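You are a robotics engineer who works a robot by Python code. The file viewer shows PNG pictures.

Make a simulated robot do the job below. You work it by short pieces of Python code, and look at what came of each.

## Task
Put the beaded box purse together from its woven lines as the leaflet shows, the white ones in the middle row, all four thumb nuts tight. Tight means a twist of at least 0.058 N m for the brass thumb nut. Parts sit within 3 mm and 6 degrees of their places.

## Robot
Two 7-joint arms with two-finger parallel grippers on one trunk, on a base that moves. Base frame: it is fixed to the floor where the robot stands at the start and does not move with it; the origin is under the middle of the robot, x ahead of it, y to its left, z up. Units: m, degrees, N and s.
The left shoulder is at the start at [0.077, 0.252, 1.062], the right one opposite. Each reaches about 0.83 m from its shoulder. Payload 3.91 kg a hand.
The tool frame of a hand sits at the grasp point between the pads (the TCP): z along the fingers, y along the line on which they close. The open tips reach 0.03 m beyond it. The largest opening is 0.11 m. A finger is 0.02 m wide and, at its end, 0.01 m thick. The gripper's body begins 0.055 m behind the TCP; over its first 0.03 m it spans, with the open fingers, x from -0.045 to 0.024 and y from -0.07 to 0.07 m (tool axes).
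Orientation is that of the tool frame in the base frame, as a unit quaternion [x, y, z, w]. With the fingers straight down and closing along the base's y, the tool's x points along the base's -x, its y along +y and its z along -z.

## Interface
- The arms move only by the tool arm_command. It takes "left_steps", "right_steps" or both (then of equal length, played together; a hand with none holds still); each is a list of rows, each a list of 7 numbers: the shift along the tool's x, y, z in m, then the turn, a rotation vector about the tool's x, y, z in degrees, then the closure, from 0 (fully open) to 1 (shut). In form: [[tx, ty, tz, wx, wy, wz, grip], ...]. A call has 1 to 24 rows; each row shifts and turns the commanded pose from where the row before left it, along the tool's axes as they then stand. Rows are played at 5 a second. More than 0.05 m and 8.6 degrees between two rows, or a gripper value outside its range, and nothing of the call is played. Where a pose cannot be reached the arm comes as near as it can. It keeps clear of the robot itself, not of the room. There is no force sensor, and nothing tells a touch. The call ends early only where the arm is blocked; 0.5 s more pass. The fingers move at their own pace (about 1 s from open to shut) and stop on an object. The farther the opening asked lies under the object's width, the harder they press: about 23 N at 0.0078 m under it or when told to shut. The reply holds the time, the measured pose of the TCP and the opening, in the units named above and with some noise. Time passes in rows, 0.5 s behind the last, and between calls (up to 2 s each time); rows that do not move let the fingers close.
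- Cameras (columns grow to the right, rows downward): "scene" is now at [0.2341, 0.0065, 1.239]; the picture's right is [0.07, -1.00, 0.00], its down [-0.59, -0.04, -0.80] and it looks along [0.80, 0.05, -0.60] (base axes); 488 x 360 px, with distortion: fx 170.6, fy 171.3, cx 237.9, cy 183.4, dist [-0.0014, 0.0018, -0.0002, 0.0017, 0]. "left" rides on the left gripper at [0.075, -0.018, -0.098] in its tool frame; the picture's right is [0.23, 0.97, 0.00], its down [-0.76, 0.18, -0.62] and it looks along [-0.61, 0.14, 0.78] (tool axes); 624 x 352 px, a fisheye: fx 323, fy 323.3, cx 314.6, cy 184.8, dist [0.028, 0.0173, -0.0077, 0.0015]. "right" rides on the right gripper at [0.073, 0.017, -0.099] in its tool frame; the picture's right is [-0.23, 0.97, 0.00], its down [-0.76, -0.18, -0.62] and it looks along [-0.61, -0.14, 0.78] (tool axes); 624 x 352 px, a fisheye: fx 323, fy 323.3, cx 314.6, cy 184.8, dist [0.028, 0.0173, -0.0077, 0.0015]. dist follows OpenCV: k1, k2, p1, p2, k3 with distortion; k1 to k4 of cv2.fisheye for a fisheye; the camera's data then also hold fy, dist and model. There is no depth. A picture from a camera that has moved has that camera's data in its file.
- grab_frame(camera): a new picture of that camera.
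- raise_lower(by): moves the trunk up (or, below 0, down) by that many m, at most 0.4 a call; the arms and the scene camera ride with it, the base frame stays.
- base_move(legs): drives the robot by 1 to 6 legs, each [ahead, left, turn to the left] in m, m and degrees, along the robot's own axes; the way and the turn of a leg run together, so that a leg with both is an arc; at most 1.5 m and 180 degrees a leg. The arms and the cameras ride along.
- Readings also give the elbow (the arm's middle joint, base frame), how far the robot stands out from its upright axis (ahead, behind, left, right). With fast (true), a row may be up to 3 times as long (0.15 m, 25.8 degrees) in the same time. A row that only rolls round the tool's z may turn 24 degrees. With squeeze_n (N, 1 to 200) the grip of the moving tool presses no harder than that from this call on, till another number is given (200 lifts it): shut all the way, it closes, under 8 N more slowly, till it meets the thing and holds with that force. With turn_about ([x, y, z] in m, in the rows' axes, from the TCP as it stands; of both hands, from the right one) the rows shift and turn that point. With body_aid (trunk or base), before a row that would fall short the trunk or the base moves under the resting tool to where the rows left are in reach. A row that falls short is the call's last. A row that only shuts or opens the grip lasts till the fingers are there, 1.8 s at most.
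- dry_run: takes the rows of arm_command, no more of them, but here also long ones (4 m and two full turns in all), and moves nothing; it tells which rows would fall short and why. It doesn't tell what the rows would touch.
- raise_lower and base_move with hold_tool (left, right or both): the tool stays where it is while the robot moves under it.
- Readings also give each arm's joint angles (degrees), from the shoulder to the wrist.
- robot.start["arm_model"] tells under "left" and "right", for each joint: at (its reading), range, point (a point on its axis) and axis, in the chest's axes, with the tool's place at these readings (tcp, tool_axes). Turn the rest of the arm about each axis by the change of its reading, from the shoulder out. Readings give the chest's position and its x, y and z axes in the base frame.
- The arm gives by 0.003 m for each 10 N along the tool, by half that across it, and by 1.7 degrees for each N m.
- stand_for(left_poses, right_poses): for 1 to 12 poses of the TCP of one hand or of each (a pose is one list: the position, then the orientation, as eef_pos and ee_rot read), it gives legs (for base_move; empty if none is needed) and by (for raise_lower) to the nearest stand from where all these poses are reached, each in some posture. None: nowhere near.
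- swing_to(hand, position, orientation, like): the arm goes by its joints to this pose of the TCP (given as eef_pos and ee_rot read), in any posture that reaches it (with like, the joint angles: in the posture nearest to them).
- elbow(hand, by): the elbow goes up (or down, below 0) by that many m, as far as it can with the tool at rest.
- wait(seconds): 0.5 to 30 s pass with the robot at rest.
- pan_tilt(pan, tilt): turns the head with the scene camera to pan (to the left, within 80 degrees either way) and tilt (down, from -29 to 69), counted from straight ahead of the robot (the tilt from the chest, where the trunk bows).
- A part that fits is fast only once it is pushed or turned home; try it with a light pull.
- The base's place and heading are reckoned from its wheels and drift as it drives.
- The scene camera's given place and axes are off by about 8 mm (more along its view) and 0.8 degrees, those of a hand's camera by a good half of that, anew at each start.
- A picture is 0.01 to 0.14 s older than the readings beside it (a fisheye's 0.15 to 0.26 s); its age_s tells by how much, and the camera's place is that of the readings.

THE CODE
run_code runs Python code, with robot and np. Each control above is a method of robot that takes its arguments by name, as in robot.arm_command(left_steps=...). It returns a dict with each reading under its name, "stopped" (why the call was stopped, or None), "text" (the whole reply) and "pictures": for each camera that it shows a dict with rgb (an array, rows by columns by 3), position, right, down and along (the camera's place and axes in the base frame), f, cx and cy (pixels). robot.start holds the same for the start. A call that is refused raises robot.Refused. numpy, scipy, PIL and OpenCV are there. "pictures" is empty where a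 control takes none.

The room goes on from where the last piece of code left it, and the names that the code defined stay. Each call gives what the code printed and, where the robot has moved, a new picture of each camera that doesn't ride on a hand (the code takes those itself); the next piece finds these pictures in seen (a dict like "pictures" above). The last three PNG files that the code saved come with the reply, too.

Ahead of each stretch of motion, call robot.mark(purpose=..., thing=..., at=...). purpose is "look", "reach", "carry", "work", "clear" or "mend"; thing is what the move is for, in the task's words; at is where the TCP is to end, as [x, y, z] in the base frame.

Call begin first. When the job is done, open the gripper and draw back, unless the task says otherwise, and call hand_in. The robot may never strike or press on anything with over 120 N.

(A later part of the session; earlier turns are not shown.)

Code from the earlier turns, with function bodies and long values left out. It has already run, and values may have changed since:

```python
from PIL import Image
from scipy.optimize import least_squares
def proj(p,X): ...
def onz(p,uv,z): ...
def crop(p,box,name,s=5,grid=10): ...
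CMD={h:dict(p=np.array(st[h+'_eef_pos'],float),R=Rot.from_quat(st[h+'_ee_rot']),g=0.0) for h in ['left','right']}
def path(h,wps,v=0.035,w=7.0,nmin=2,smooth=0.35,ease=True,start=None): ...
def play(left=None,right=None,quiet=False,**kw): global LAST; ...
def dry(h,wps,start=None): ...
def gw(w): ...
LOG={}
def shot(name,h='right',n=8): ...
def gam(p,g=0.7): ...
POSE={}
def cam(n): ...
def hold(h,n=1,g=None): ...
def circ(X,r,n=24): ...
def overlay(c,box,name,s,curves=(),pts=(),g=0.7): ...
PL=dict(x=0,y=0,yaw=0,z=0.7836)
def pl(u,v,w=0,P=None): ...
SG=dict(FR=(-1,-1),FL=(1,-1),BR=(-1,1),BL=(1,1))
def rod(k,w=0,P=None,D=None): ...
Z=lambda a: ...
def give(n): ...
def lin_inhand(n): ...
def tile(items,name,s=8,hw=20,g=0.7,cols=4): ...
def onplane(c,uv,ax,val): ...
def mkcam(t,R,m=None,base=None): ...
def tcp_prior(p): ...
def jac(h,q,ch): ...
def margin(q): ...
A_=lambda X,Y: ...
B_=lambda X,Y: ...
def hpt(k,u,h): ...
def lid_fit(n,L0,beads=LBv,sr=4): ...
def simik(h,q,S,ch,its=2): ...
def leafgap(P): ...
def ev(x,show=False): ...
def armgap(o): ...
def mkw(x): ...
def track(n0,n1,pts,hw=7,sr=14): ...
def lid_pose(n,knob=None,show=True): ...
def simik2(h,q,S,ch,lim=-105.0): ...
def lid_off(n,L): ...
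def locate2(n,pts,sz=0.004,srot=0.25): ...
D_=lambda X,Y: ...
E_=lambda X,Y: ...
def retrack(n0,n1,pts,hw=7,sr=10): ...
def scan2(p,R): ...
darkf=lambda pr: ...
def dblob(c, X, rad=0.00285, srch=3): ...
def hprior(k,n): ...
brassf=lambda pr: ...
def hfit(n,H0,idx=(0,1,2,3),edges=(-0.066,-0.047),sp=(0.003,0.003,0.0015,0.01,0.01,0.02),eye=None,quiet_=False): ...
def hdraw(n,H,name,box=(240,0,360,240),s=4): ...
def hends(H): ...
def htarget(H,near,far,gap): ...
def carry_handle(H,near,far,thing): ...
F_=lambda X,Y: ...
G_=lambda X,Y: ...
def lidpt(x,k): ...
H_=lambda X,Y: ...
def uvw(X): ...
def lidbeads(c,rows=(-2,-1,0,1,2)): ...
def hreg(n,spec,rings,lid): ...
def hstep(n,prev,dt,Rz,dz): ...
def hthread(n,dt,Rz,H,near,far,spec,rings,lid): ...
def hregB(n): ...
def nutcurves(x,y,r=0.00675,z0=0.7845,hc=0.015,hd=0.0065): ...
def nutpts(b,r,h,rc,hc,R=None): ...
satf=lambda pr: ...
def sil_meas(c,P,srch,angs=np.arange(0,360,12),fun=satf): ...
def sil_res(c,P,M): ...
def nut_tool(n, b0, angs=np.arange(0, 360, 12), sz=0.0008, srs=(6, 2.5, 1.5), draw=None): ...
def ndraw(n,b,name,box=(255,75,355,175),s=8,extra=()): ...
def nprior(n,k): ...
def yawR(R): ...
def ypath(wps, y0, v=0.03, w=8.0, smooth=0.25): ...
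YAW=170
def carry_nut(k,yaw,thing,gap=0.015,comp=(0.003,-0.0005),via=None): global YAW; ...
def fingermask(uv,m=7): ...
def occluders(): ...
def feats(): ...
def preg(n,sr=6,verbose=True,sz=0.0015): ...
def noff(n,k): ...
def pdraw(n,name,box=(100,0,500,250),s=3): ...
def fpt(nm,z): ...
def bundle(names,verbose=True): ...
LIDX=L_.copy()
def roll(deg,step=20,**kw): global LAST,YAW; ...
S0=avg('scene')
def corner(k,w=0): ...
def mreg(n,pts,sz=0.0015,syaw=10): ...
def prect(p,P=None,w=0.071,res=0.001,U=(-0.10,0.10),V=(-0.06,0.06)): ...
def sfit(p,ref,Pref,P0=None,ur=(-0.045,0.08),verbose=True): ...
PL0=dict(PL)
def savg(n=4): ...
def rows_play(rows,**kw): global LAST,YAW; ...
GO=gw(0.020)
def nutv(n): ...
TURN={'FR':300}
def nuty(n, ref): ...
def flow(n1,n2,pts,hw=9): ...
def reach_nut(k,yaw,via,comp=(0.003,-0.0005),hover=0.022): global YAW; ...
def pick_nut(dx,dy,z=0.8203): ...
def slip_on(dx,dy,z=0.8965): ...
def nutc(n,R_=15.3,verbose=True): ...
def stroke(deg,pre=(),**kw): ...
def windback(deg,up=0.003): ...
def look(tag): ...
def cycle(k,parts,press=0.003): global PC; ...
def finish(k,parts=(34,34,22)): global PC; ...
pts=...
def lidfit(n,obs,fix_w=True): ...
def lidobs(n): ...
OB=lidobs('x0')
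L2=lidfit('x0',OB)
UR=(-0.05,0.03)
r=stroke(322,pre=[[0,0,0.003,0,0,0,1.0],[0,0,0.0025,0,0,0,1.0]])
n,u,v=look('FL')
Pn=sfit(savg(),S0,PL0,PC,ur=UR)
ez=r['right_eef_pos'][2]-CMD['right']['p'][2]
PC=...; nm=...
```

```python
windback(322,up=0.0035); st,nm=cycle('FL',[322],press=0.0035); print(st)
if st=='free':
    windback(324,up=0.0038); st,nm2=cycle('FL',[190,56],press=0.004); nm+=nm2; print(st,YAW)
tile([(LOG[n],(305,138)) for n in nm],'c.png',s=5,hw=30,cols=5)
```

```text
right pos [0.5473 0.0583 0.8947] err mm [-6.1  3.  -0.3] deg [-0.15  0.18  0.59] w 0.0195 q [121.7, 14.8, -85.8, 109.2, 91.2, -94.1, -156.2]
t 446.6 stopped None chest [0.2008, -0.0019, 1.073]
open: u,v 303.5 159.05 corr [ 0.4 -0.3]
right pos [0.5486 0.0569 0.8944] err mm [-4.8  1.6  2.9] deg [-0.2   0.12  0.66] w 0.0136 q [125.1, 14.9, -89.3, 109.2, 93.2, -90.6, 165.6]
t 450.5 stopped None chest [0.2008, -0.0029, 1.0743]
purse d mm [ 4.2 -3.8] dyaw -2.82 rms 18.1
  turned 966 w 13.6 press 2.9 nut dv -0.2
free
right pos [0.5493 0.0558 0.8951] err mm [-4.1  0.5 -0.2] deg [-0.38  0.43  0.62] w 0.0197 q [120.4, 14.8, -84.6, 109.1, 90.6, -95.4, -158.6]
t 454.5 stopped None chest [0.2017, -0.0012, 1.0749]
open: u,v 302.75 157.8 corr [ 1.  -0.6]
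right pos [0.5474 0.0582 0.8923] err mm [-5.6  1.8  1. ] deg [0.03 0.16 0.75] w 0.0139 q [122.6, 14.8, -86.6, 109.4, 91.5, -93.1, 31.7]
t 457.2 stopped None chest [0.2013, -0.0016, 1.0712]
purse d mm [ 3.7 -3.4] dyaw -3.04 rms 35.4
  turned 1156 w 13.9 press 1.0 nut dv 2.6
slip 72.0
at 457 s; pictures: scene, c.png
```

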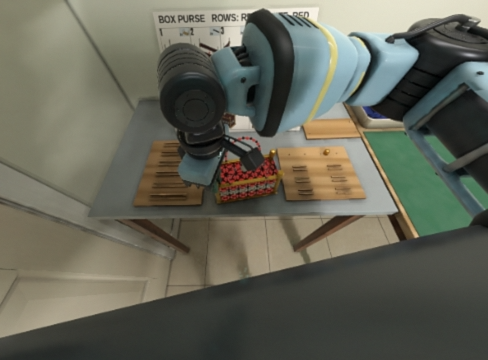

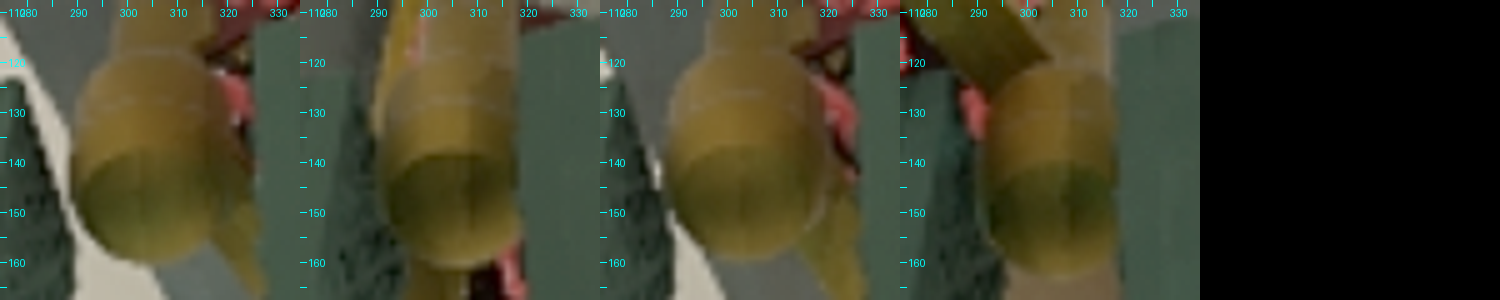

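```python
nm=finish('FL',parts=(20,30,30,22)); print(YAW); shot('x9','right'); crop(gam(LOG['x9'],0.7),(60,0,560,260),'a.png',3,grid=10)
```

```text
right pos [0.5477 0.0583 0.8922] err mm [-5.3  1.9  0.9] deg [-0.15  0.05  0.72] w 0.0139 q [122.4, 14.7, -86.4, 109.3, 91.3, -93.5, 51.7]
t 457.8 stopped None chest [0.2013, -0.0018, 1.0713]
purse d mm [ 2.8 -4.6] dyaw -0.74 rms 34.9
  turned 1176 w 13.9 press 0.9 nut v 162.6
right pos [0.5481 0.0585 0.8923] err mm [-4.9  2.1  1. ] deg [0.03 0.47 0.6 ] w 0.0143 q [122.8, 14.9, -86.9, 109.2, 91.9, -92.7, 81.6]
t 458.6 stopped None chest [0.2013, -0.0016, 1.0709]
purse d mm [ 4.5 -3.8] dyaw -3.05 rms 23.9
  turned 1206 w 14.3 press 1.0 nut v 162.8
right pos [0.5482 0.0588 0.892 ] err mm [-4.8  2.4  0.7] deg [-0.2   0.36  0.32] w 0.0137 q [122.5, 14.7, -86.6, 109.1, 91.7, -93.2, 111.9]
t 459.4 stopped None chest [0.2013, -0.0016, 1.071]
purse d mm [ 4.2 -3.8] dyaw -2.59 rms 22.6
  turned 1236 w 13.7 press 0.7 nut v 163.8
right pos [0.5482 0.0567 0.8924] err mm [-4.8  0.3  1.1] deg [-0.19  0.17  0.68] w 0.014 q [123.5, 14.8, -87.5, 109.2, 92.1, -92.4, 133.7]
t 460.1 stopped None chest [0.2022, -0.0009, 1.0713]
purse d mm [ 4.4 -3.8] dyaw -2.87 rms 22.4
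  turned 1258 w 14.0 press 1.1 nut v 162.6
-30.0
at 460 s; pictures: scene, a.png
```

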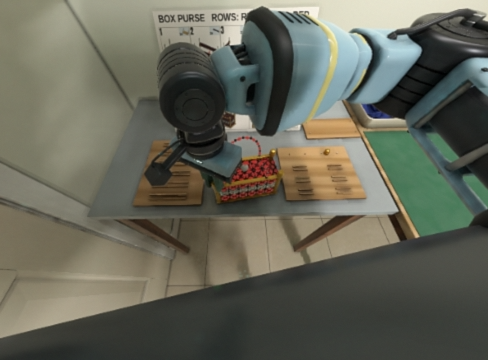

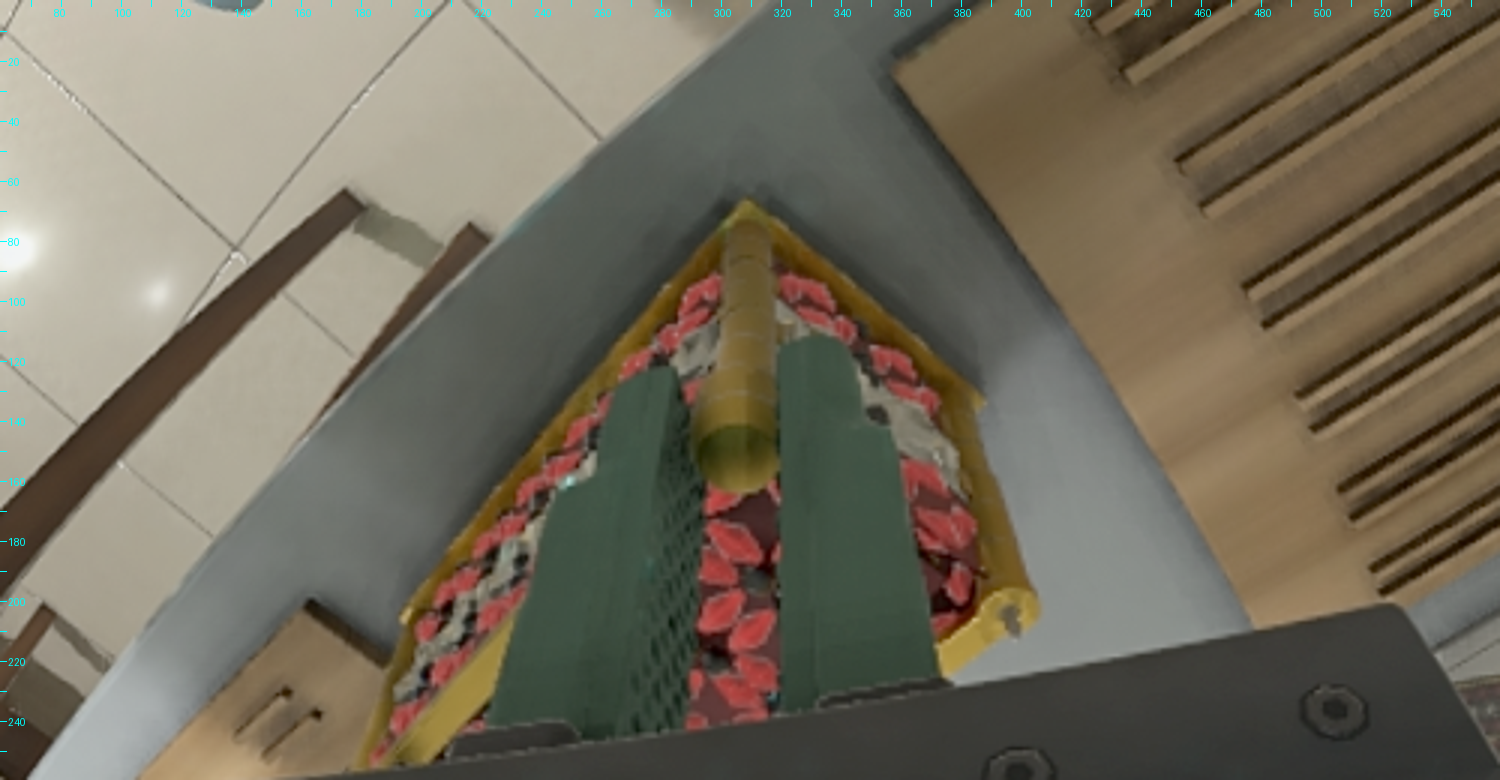

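```python
NUTON=['FR','BR','FL']; PC=dict(PC); PC.update(x=PL0['x']+0.0042,y=PL0['y']-0.0038,yaw=PL0['yaw']-2.8); PL.update(PC)
c0=CMD['right']['p'].copy()
r=reach_nut(1,100,[(np.r_[c0[0],c0[1]+0.002,0.96],0.08),(np.r_[c0[0]+0.012,c0[1]-0.035,0.992],0.2),(np.array([0.62,-0.13,0.985]),0.55),(np.array([0.690,-0.255,0.885]),0.95)],comp=(0.004,-0.0015))
shot('y0','right'); b=nprior('y0',1); print(np.round(b*1e3,1)); ndraw('y0',b,'a.png',box=(245,55,365,165),s=8)
```

```text
every row is in reach
right pos [ 0.691  -0.2628  0.8409] err mm [-3.6  1.8 -1.6] deg [-0.12  0.4   0.39] w 0.0238 q [114.2, 62.1, -85.0, 106.0, 86.2, -89.3, -46.8]
t 465.3 stopped None chest [0.2022, -0.002, 1.0727]
['right_elbow: [0.4859, -0.4929, 1.0391]', "right joints allow a turn about the tool's z of: [220.0, -120.0]"]
[-0.3  0.7 55.3]
at 465 s; pictures: scene, a.png
```

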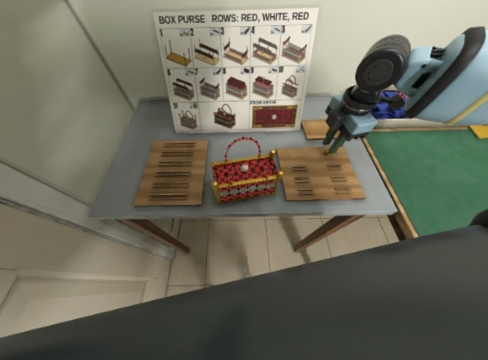

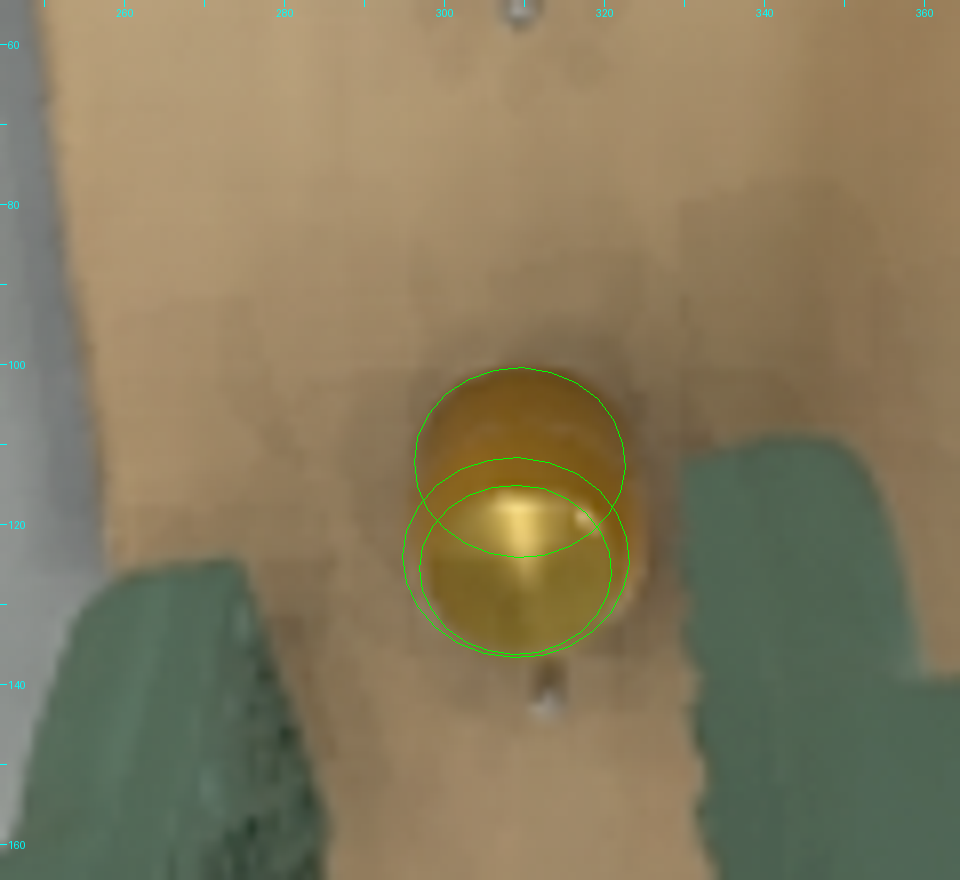

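```python
r=pick_nut(-0.0004,0.0013,z=0.821); shot('y1','right'); nutc('y1'); tile([(LOG[n],(305,138)) for n in ['w1','y1']],'c.png',s=8,hw=32,cols=2)
```

```text
right pos [ 0.6905 -0.2636  0.821 ] err mm [-2.8  0.8  0. ] deg [-0.12  0.4   0.3 ] w 0.0142 q [111.9, 61.9, -85.6, 105.9, 84.4, -87.1, -46.5]
t 466.9 stopped None chest [0.2021, -0.0021, 1.0727]
y1 nut u 303.75 lower edge v 157.80 score 0.150
at 467 s; pictures: scene, c.png
```

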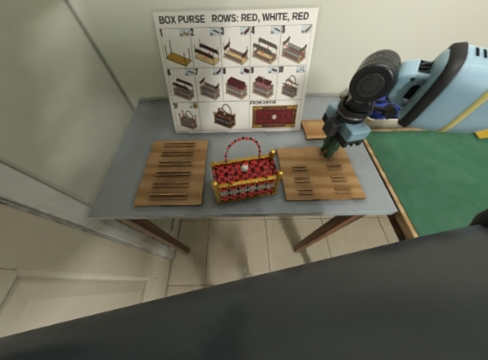

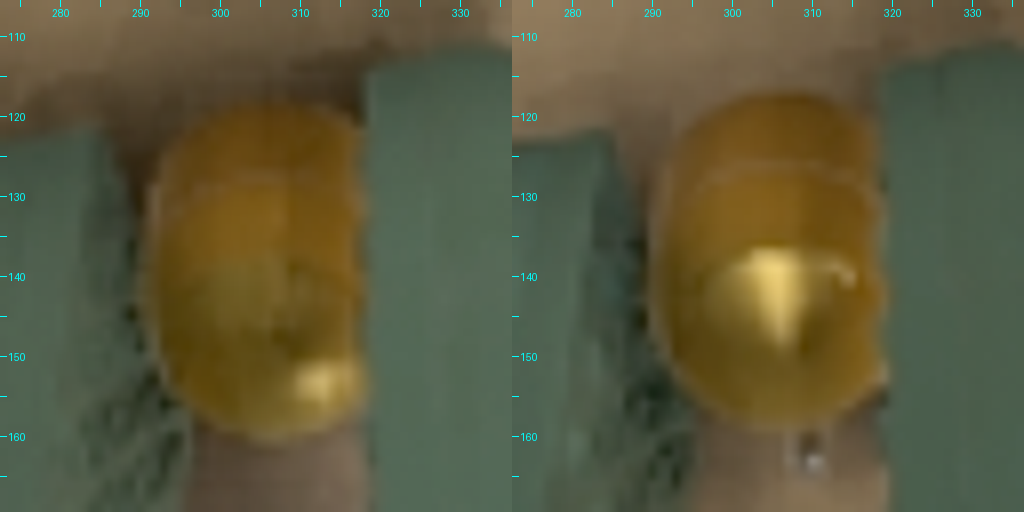

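```python
NB=np.array([0.0004,-0.0002,0.035])
c0=CMD['right']['p'].copy(); tb=rod('BL',0.0835)
r=carry_nut('BL',252,'thumb nut',gap=0.007,comp=(0.004,-0.003),via=[(np.r_[c0[:2],0.85],0.06),(np.array([0.69,-0.15,0.92]),0.4),(np.array([0.672,0.045,0.928]),0.88),(np.r_[tb[0]+0.012,tb[1]+0.001,0.925],1.0)])
shot('z0','right',n=16); preg('z0',sr=8); noff('z0','BL'); pdraw('z0','a.png',box=(150,20,460,240),s=4)
```

```text
every row is in reach
right pos [0.6106 0.0662 0.9087] err mm [-6.3  0.7 -0.4] deg [-0.24  0.53  0.02] w 0.0142 q [121.5, 13.3, -82.6, 96.0, 90.4, -97.5, -159.4]
t 471.5 stopped None chest [0.2013, -0.0015, 1.071]
["right joints allow a turn about the tool's z of: [330.0, -10.0]"]
few points 0
  rod tip - nut bottom mm [ 0.2   2.29 -6.69] nut bottom w 90.2
at 472 s; pictures: scene, a.png
```

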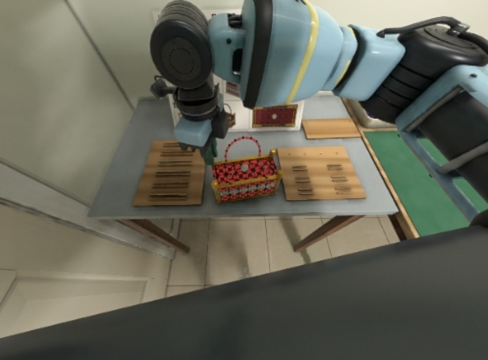

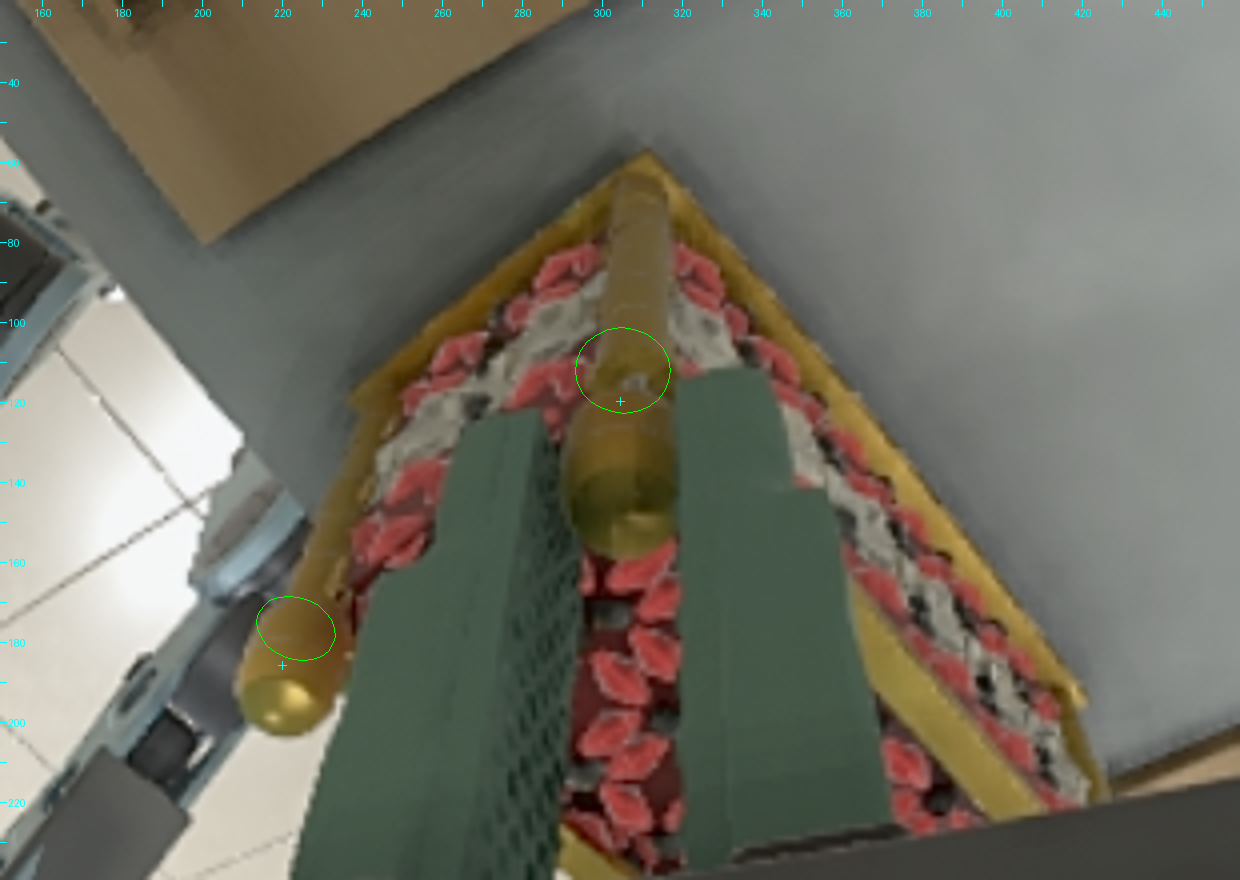

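```python
p=LOG['z0']
tile([(p,(311,62)),(p,(240,120)),(p,(417,193)),(p,(308,112))],'a.png',s=10,hw=16,g=0.6)
```

```text
at 472 s; pictures: a.png
```

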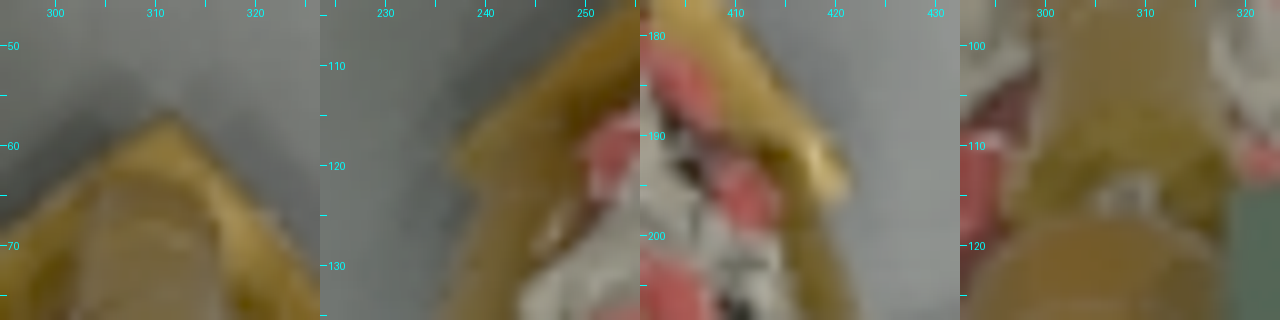

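```python
mreg('z0',[(rod('BL',0.075),(308.2,116),0.6),(corner('BL',-0.0025),(311.3,56.5),1),(corner('FL',-0.0015),(236,119),1),(corner('BR',-0.001),(422,195),1)],sz=0.001); d=noff('z0','BL')
if np.hypot(d[0],d[1])<0.003:
    r=slip_on(d[0]+0.0001,d[1],z=0.897); shot('z1','right'); nutc('z1'); give('z1'); crop(gam(LOG['z1'],0.7),(200,30,440,230),'a.png',4,grid=10)
```

```text
z0 shift [-0.18  2.51 -0.09] [-0.02 -0.05  0.54] sd [0.42 0.48 0.85] res [-0.3  0.   0.4 -0.   0.3 -0.1 -0.  -0. ]
  rod tip - nut bottom mm [ 0.34 -0.21 -6.6 ] nut bottom w 90.1
right pos [0.6117 0.0664 0.8977] err mm [-5.6  1.1  0.7] deg [-0.34  0.46  0.43] w 0.0142 q [120.4, 13.4, -83.3, 96.1, 89.2, -96.7, -160.1]
t 472.9 stopped None chest [0.2014, -0.0015, 1.071]
z1 nut u 304.25 lower edge v 157.80 score 0.146
z1 d(tool) [ 0.1 -5.5  0.2] rot(tool) [ 0.3  -0.39 -0.4 ]
at 473 s; pictures: scene, a.png
```

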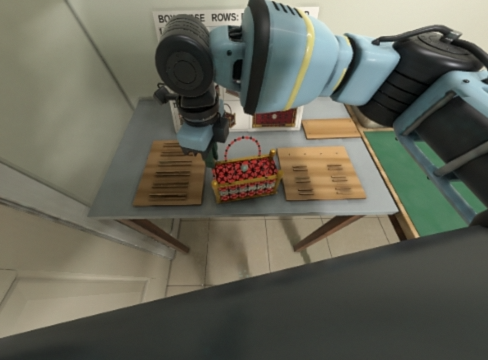

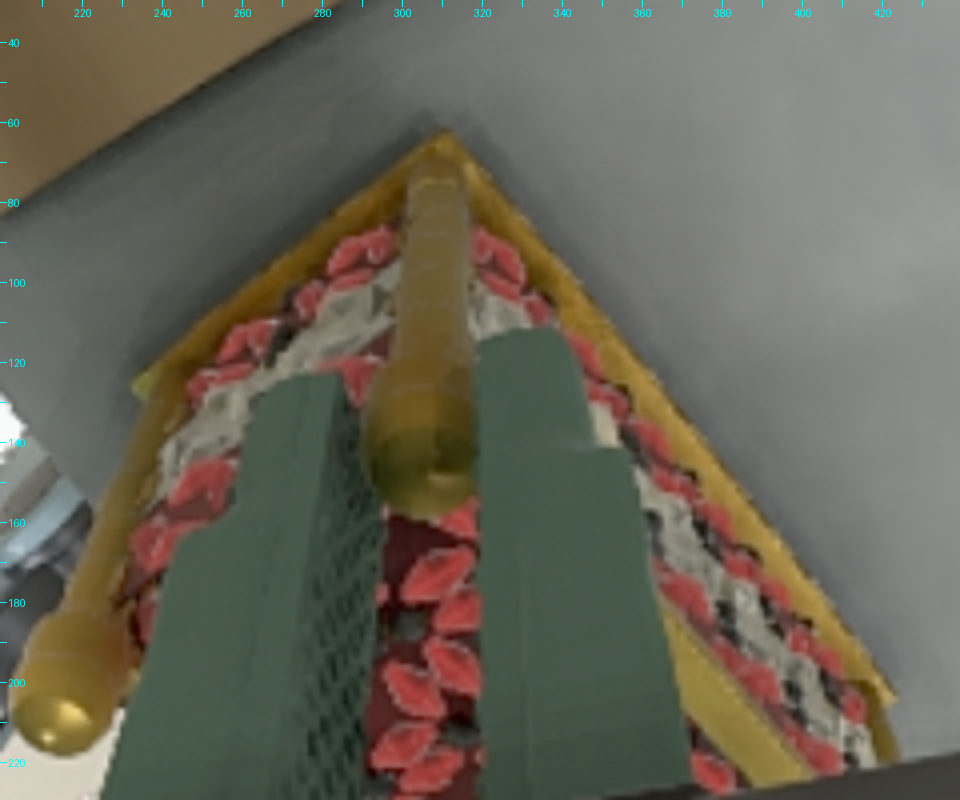

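```python
UR=(-0.05,0.03); PC=sfit(savg(),S0,PL0,PC,ur=UR)
robot.mark(purpose='work',thing='thumb nut',at=np.r_[CMD['right']['p'][:2],0.8915].tolist())
r=stroke(325,pre=[[0,0,0.003,0,0,0,1.0],[0,0,0.0025,0,0,0,1.0]]); TURN['BL']=325; n,u,v=look('BL'); print(u,v); Pn=sfit(savg(),S0,PL0,PC,ur=UR); nm=[n]
ez=r['right_eef_pos'][2]-CMD['right']['p'][2]
if abs(Pn['yaw']-PC['yaw'])<4 and ez>0.001 and not r['stopped']:
    PC=Pn; windback(325,up=0.0035); st,nm2=cycle('BL',[325],press=0.0035); nm+=nm2; print(st)
    if st=='free':
        windback(325,up=0.0035); st,nm2=cycle('BL',[325],press=0.0035); nm+=nm2; print(st)
tile([(LOG[n],(305,138)) for n in nm],'c.png',s=5,hw=30,cols=5)
```

```text
purse d mm [ 4.8 -3.3] dyaw -3.38 rms 11.7
right pos [0.6134 0.0669 0.895 ] err mm [-3.9  1.6  3.5] deg [-0.23 -0.12  0.57] w 0.0142 q [117.0, 12.9, -79.5, 96.2, 85.7, -100.1, 164.8]
t 476.4 stopped None chest [0.2009, -0.0017, 1.0713]
304.75 157.8
purse d mm [ 4.8 -3.3] dyaw -3.41 rms 11.9
right pos [0.6137 0.0673 0.8946] err mm [-3.6  2.  -0.4] deg [-0.29  0.21  0.27] w 0.02 q [119.9, 13.4, -83.1, 96.0, 88.6, -96.7, -160.1]
t 480.8 stopped None chest [0.2028, -0.0009, 1.0729]
open: u,v 304.25 160.55 corr [-0.3  0. ]
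right pos [0.6132 0.0672 0.8943] err mm [-4.1  1.9  2.8] deg [-0.09  0.07  0.25] w 0.0136 q [115.8, 12.9, -78.7, 96.2, 84.8, -100.5, 164.7]
t 484.8 stopped None chest [0.2024, -0.0024, 1.0738]
purse d mm [ 5.  -3.1] dyaw -3.58 rms 11.4
  turned 650 w 13.6 press 2.8 nut dv -0.8
free
right pos [0.6124 0.0669 0.8952] err mm [-4.9  1.6  0.2] deg [-0.39  0.14  0.34] w 0.0197 q [119.5, 13.3, -82.8, 96.2, 88.1, -97.2, -160.0]
t 488.6 stopped None chest [0.2018, -0.0017, 1.0719]
open: u,v 309.75 160.3 corr [-0.1  2.4]
right pos [0.6138 0.0671 0.8941] err mm [-5.8  2.7  2.6] deg [-0.05  0.32  0.5 ] w 0.0136 q [115.5, 12.7, -77.8, 95.8, 84.6, -101.3, 164.1]
t 492.8 stopped None chest [0.202, -0.0028, 1.0721]
purse d mm [ 6.  -2.8] dyaw -4.06 rms 12.5
  turned 975 w 13.6 press 2.6 nut dv -1.2
free
at 493 s; pictures: scene, c.png
```

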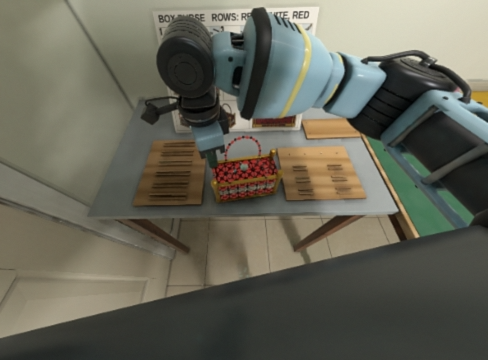

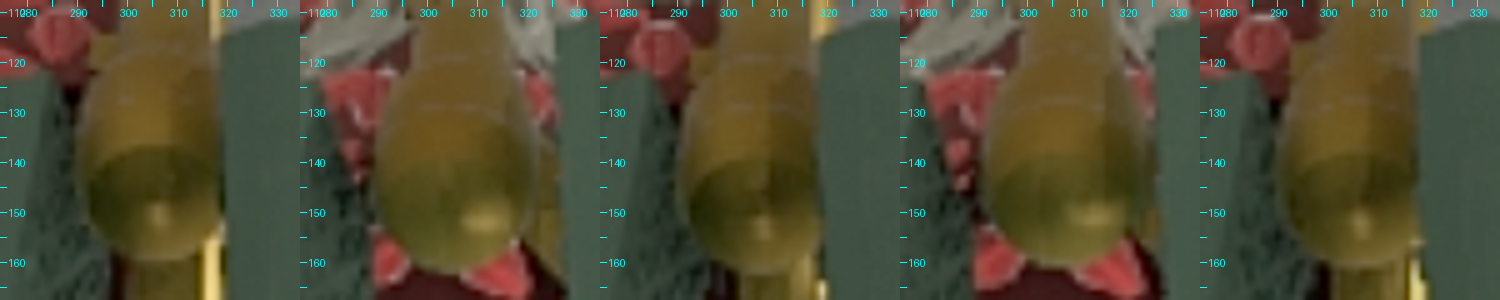

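```python
windback(325,up=0.0038); st,nm=cycle('BL',[190],press=0.004); print(st,YAW); shot('z5','right',n=12)
if st!='odd': nm+=finish('BL',parts=(45,34,34,20))
print(YAW); tile([(LOG[n],(305,138)) for n in nm],'c.png',s=5,hw=30,cols=6)
crop(gam(LOG['z5'],0.7),(60,0,560,260),'a.png',3,grid=10); shot('z9','right',n=12); crop(gam(LOG['z9'],0.7),(60,0,560,260),'b.png',3,grid=10)
```

```text
right pos [0.614  0.0662 0.8956] err mm [-5.6  1.8  0.3] deg [-0.32  0.05  0.34] w 0.0193 q [119.2, 13.5, -82.9, 95.9, 87.9, -97.0, -160.4]
t 496.6 stopped None chest [0.2015, -0.002, 1.0754]
open: u,v 302.75 156.8 corr [ 1.5 -0.6]
right pos [0.6152 0.0674 0.8955] err mm [-4.2  1.4  4.2] deg [-0.24  0.39  0.36] w 0.014 q [116.7, 12.9, -80.2, 95.4, 85.9, -99.2, 29.2]
t 499.4 stopped None chest [0.2013, -0.002, 1.0758]
purse d mm [ 7.1 -3.1] dyaw -4.40 rms 13.5
  turned 1165 w 14.0 press 4.2 nut dv -0.7
free 62.0
right pos [0.615  0.0686 0.8931] err mm [-4.4  2.6  1.8] deg [-0.28  0.31  0.72] w 0.0136 q [115.9, 12.6, -79.2, 95.3, 85.0, -100.2, 73.8]
t 500.2 stopped None chest [0.2024, -0.0034, 1.0738]
purse d mm [ 6.1 -3. ] dyaw -4.41 rms 12.5
  turned 1210 w 13.6 press 1.8 nut v 160.6
right pos [0.6137 0.0674 0.8925] err mm [-5.7  1.4  1.2] deg [0.05 0.34 0.45] w 0.0139 q [115.2, 12.7, -78.3, 95.7, 84.4, -100.8, 108.2]
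t 501.0 stopped None chest [0.2025, -0.0032, 1.0735]
purse d mm [ 6.1 -2.9] dyaw -4.33 rms 12.7
  turned 1244 w 13.9 press 1.2 nut v 162.3
right pos [0.6135 0.0674 0.891 ] err mm [-5.9  1.4 -0.3] deg [-0.16  0.46  0.33] w 0.0139 q [114.4, 12.5, -77.3, 95.6, 83.8, -101.7, 142.2]
t 501.9 stopped None chest [0.2012, -0.0021, 1.0726]
purse d mm [ 6.  -2.9] dyaw -4.30 rms 12.7
  turned 1278 w 13.9 press -0.3 nut v 164.1
right pos [0.613  0.068  0.8916] err mm [-6.4  2.   0.3] deg [0.04 0.25 0.12] w 0.0139 q [113.4, 12.4, -76.2, 95.8, 82.7, -102.6, 162.2]
t 502.5 stopped None chest [0.2014, -0.0021, 1.0726]
purse d mm [ 6.  -2.9] dyaw -4.21 rms 13.1
  turned 1298 w 13.9 press 0.3 nut v 162.8
-71.0
at 502 s; pictures: scene, c.png, a.png, b.png
```

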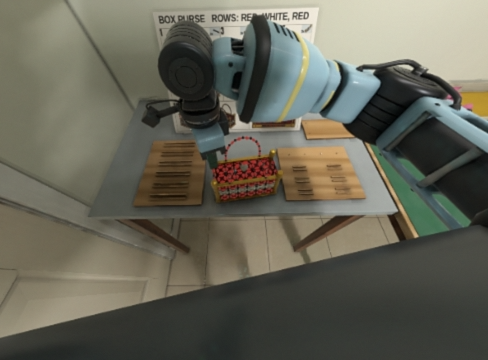

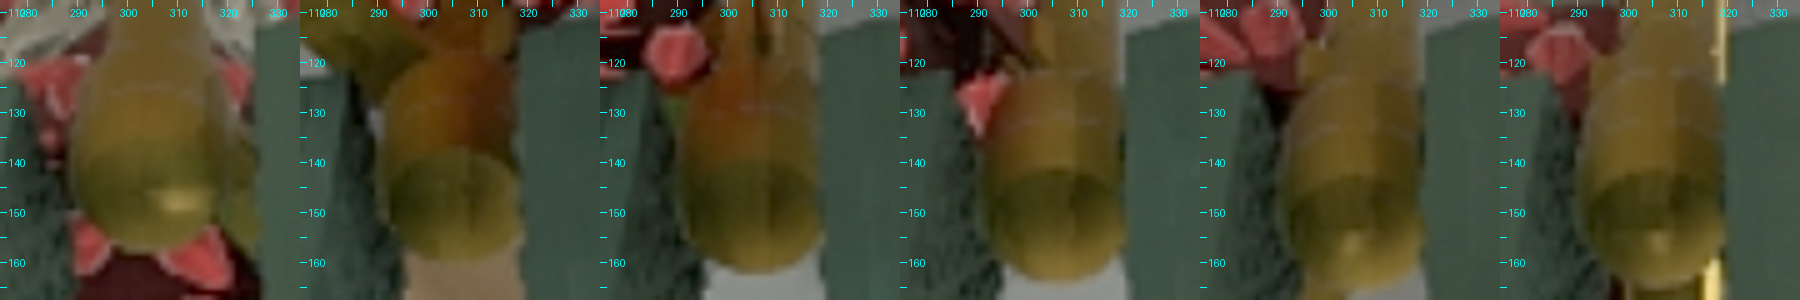

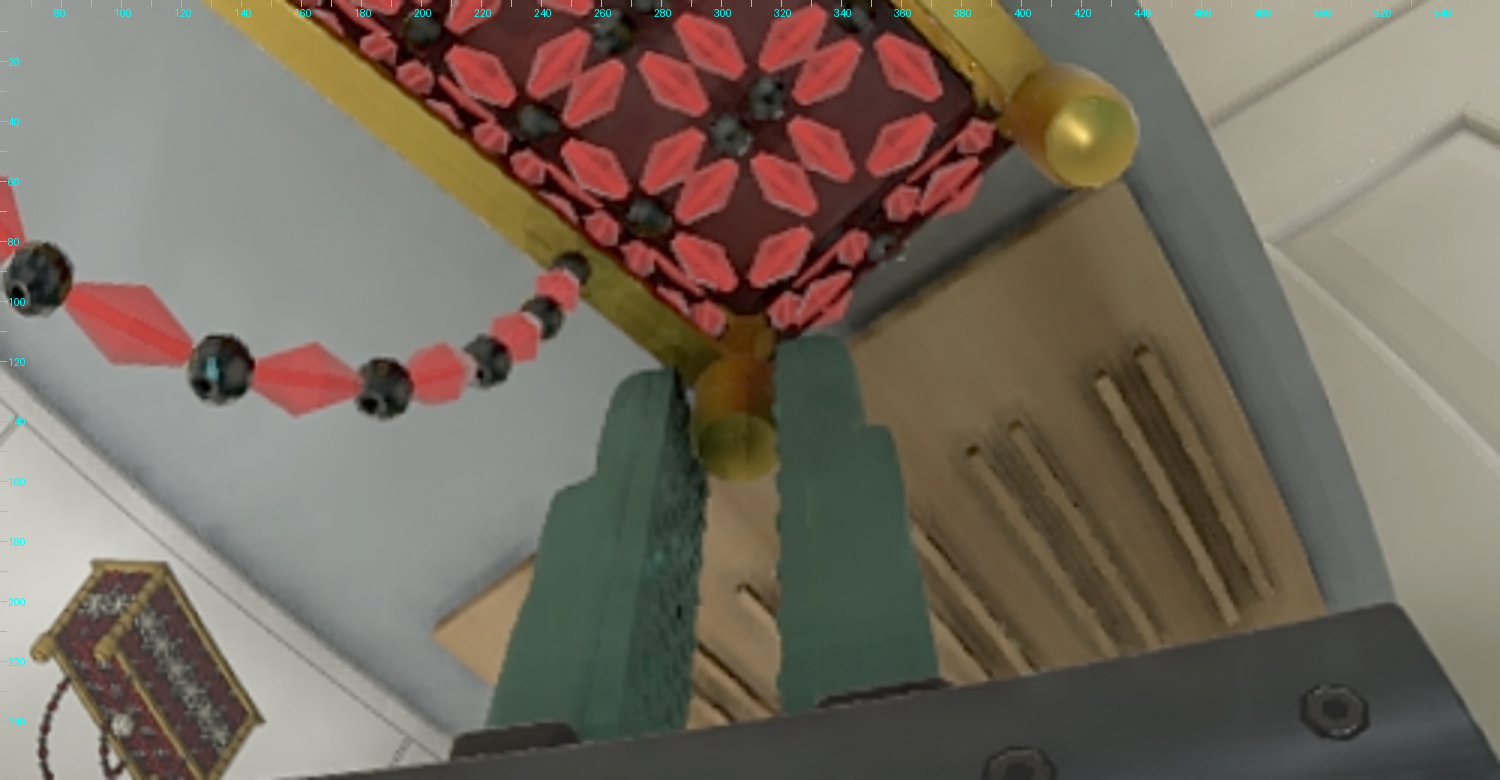

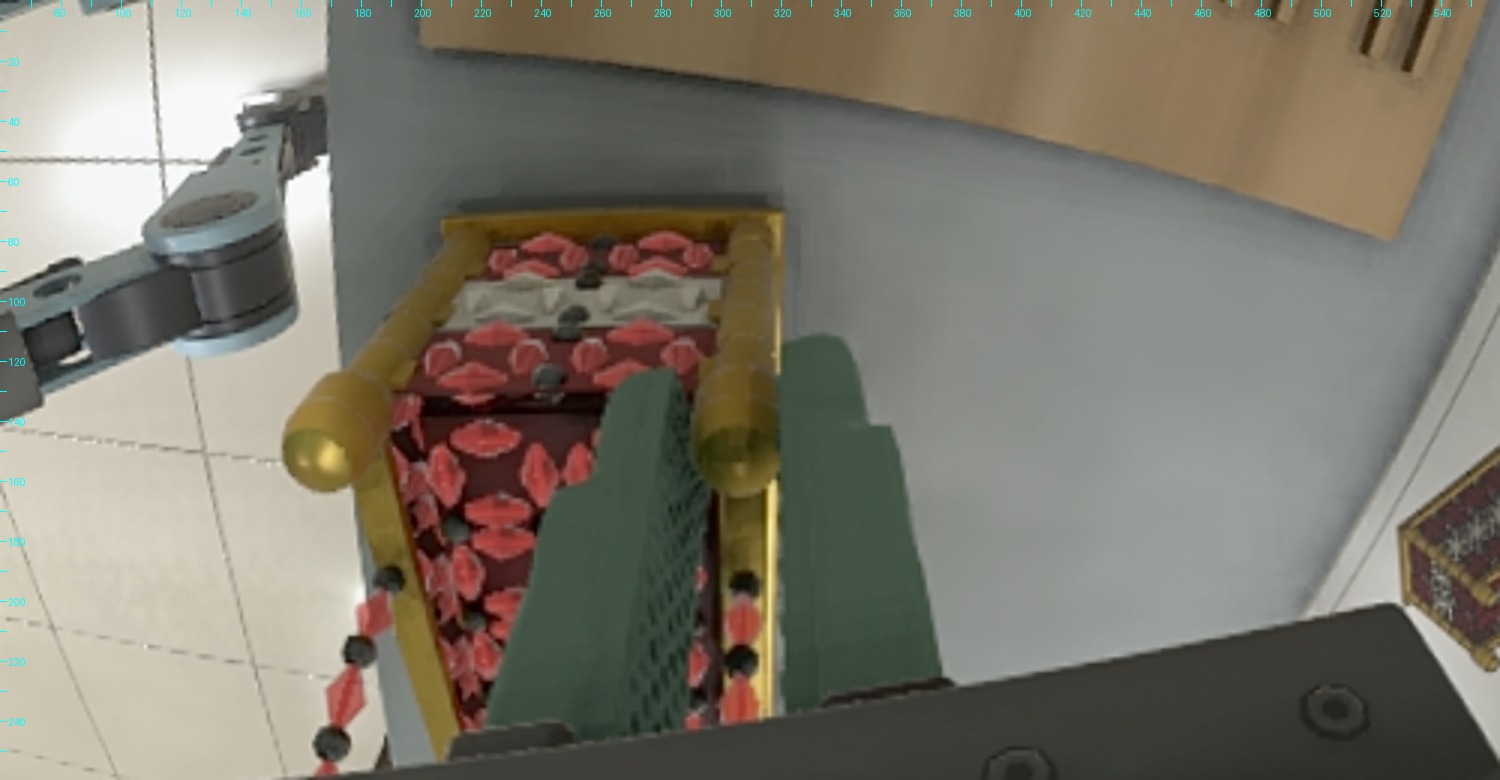

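```python
NUTON=['FR','BR','FL','BL']; PL.update(PC); print(PL)
c0=CMD['right']['p'].copy(); comp=np.array([0.0043,-0.003,0]); yk=PL['yaw']-90
def at(u,v,z): X=pl(u,v)+comp; X[2]=z; return X
W_=[(c0+[0,0,0.024],YAW,GO),(at(0.066,0.008,0.945),yk,gw(0.028)),(at(0.002,-0.0005,0.93),yk,gw(0.034))]
d=dry('right',ypath(W_,YAW))
if 'every row' in d['text']:
    robot.mark(purpose='clear',thing='thumb nut',at=W_[0][0].tolist()); play(right=hold('right',1,GO),quiet=True)
    robot.mark(purpose='mend',thing='lid',at=at(0,0,0.894).tolist())
    r=play(right=path('right',ypath(W_,YAW),v=0.02,w=8.0,smooth=0.25)); YAW=yk
    shot('k0','right',n=16); preg('k0',sr=8); pdraw('k0','a.png',box=(90,0,540,270),s=3)
```

```text
{'x': np.float64(0.5943253268363669), 'y': np.float64(-0.00913431809926271), 'yaw': np.float64(97.2612856687714), 'z': 0.7836}
every row is in reach
right pos [ 0.594  -0.0077  0.9303] err mm [-3.9  2.5  0.3] deg [-0.02  0.34  0.31] w 0.034 q [124.1, 26.2, -81.8, 110.4, 95.1, -97.9, 86.9]
t 507.3 stopped None chest [0.2013, -0.0021, 1.0724]
k0 10 pts rms 0.64 shift [-1.9  2.7  0.8] yaw 0.55 sd [0.31 0.25 0.56] 0.2
at 507 s; pictures: scene, a.png
```

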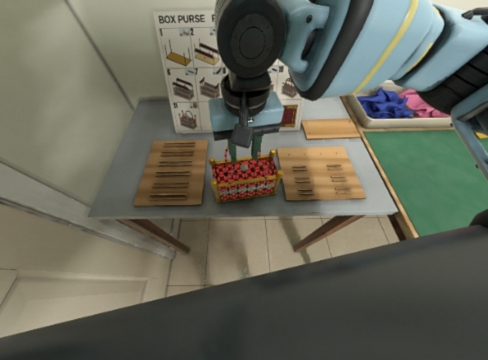

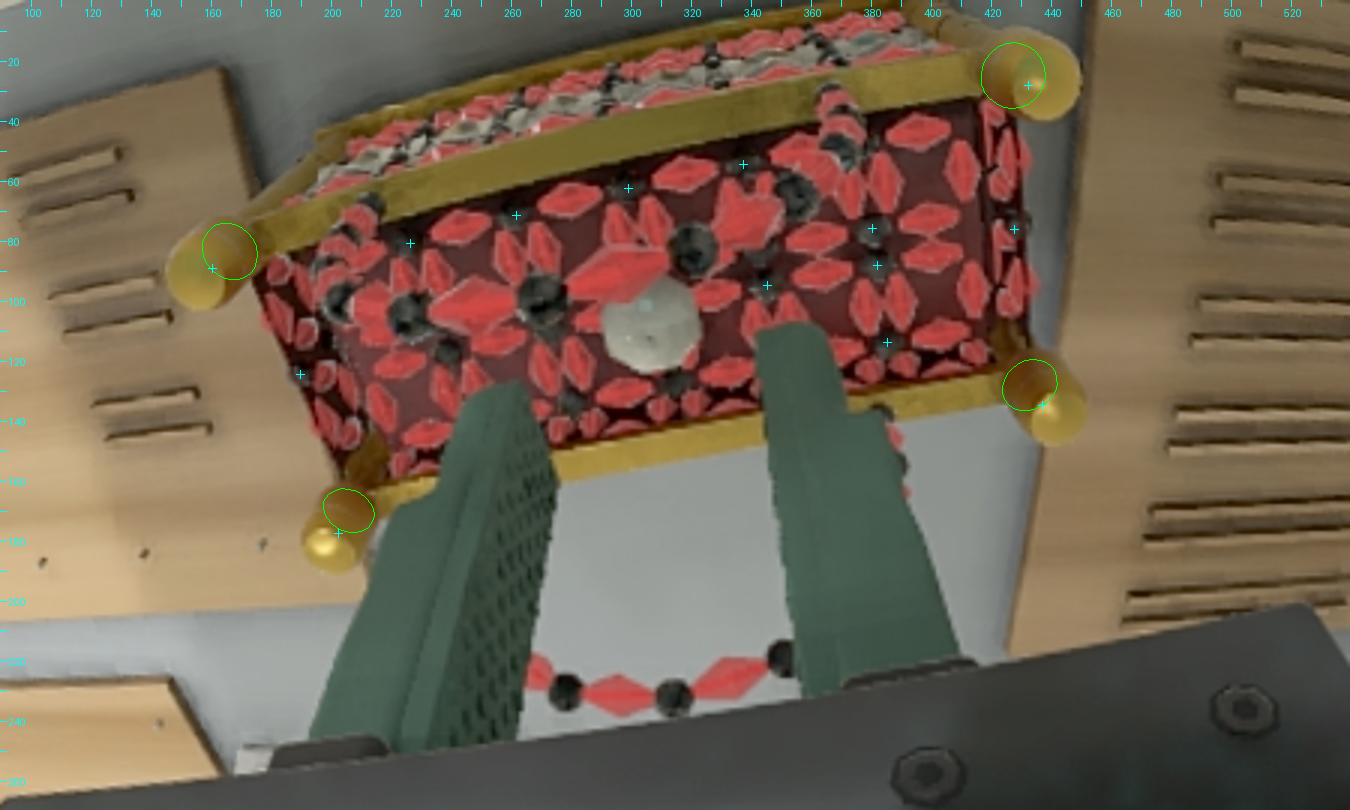

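```python
p=LOG['k0']
tile([(p,(157,90)),(p,(434,28)),(p,(201,178)),(p,(438,135))],'a.png',s=9,hw=19,g=0.7)
def nutsil(k,P=None):
    return [circ(rod(k,0.075),0.0072),circ(rod(k,0.0885),0.0072),circ(rod(k,0.090),0.0058)]
overlay(cam('k0'),(135,0,465,205),'b.png',5,[c for k in SG for c in nutsil(k)],[x[0] for x in p['pts']])
```

```text
at 507 s; pictures: a.png, b.png
```

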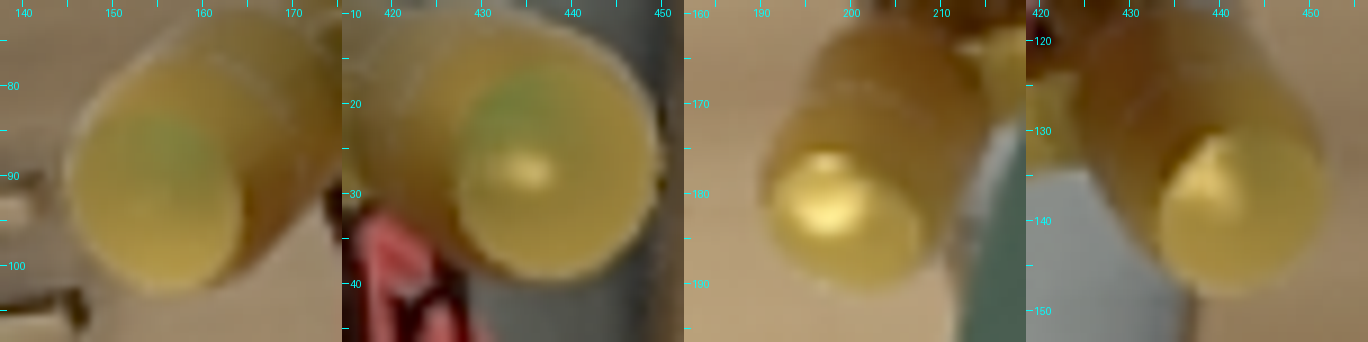

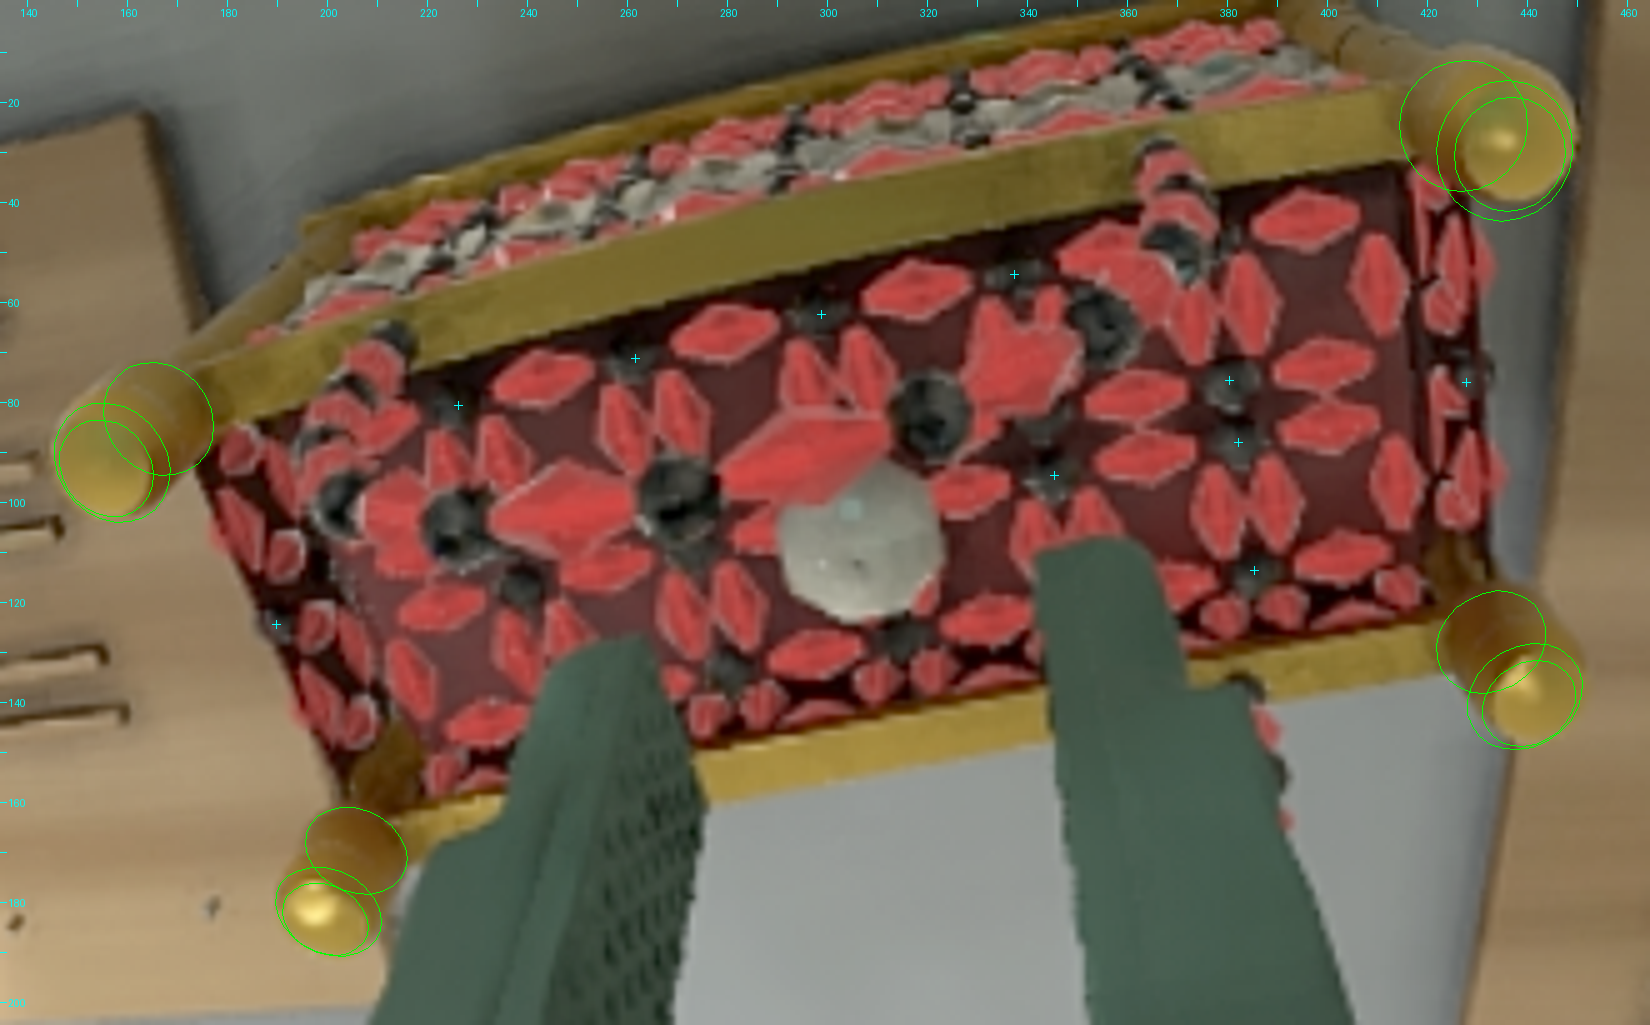

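```python
mreg('k0',[(rod('FR',0.0905),(155.3,93),0.6),(rod('FL',0.0905),(438,28),0.6),(rod('BR',0.0905),(199.7,183.5),0.6),(rod('BL',0.0905),(442,139.3),0.6)],sz=0.002)
c=cam('k0'); OB=[]
for k,uv0 in [((2,-1),(380.3,76.5)),((2,1),(382,88)),((2,2),(385,114)),((1,1),(345,95)),((-2,1),(238.5,117)),((-1,2),(280,133.5)),((0,2),(315,127)),((0,-2),(298.5,62.5)),((-1,-2),(261,71.3)),((1,-2),(337,55))]:
    OB.append((k,np.array(uv0)))
L3=lidfit('k0',OB)
print('knob',uvw(onz(c,[(306.7,107.3)],PL['z']+0.0865)[0]))
t,R=POSE['k0']; print('tcp uvw',uvw(t),'yaw err',yawR(R)-(PL['yaw']-90))
print('short beads',uvw(onz(c,[(189.5,124.5)],PL['z']+0.069)[0]),uvw(onz(c,[(428,76)],PL['z']+0.069)[0]))
Image.fromarray(gam(dict(rgb=prect(c,PL,w=0.069,res=0.00015,U=(-0.09,0.09),V=(-0.045,0.045))[0]),0.6)['rgb']).save('a.png')
```

```text
k0 shift [-0.86  2.25  0.31] [-0.01  0.    0.26] sd [0.29 0.34 0.37] res [-0.2 -0.2 -0.1  0.3  0.1  0.1  0.2 -0.3]
lid u,v mm [ 2.12 -0.06] yaw -0.34 w 69.2 rms 0.26
knob [ 2.6 -0.5 86.5]
tcp uvw [  3.2   0.5 147. ] yaw err 0.46901853025085494
short beads [-75.2   0.1  69. ] [74.2  0.9 69. ]
at 507 s; pictures: a.png
```

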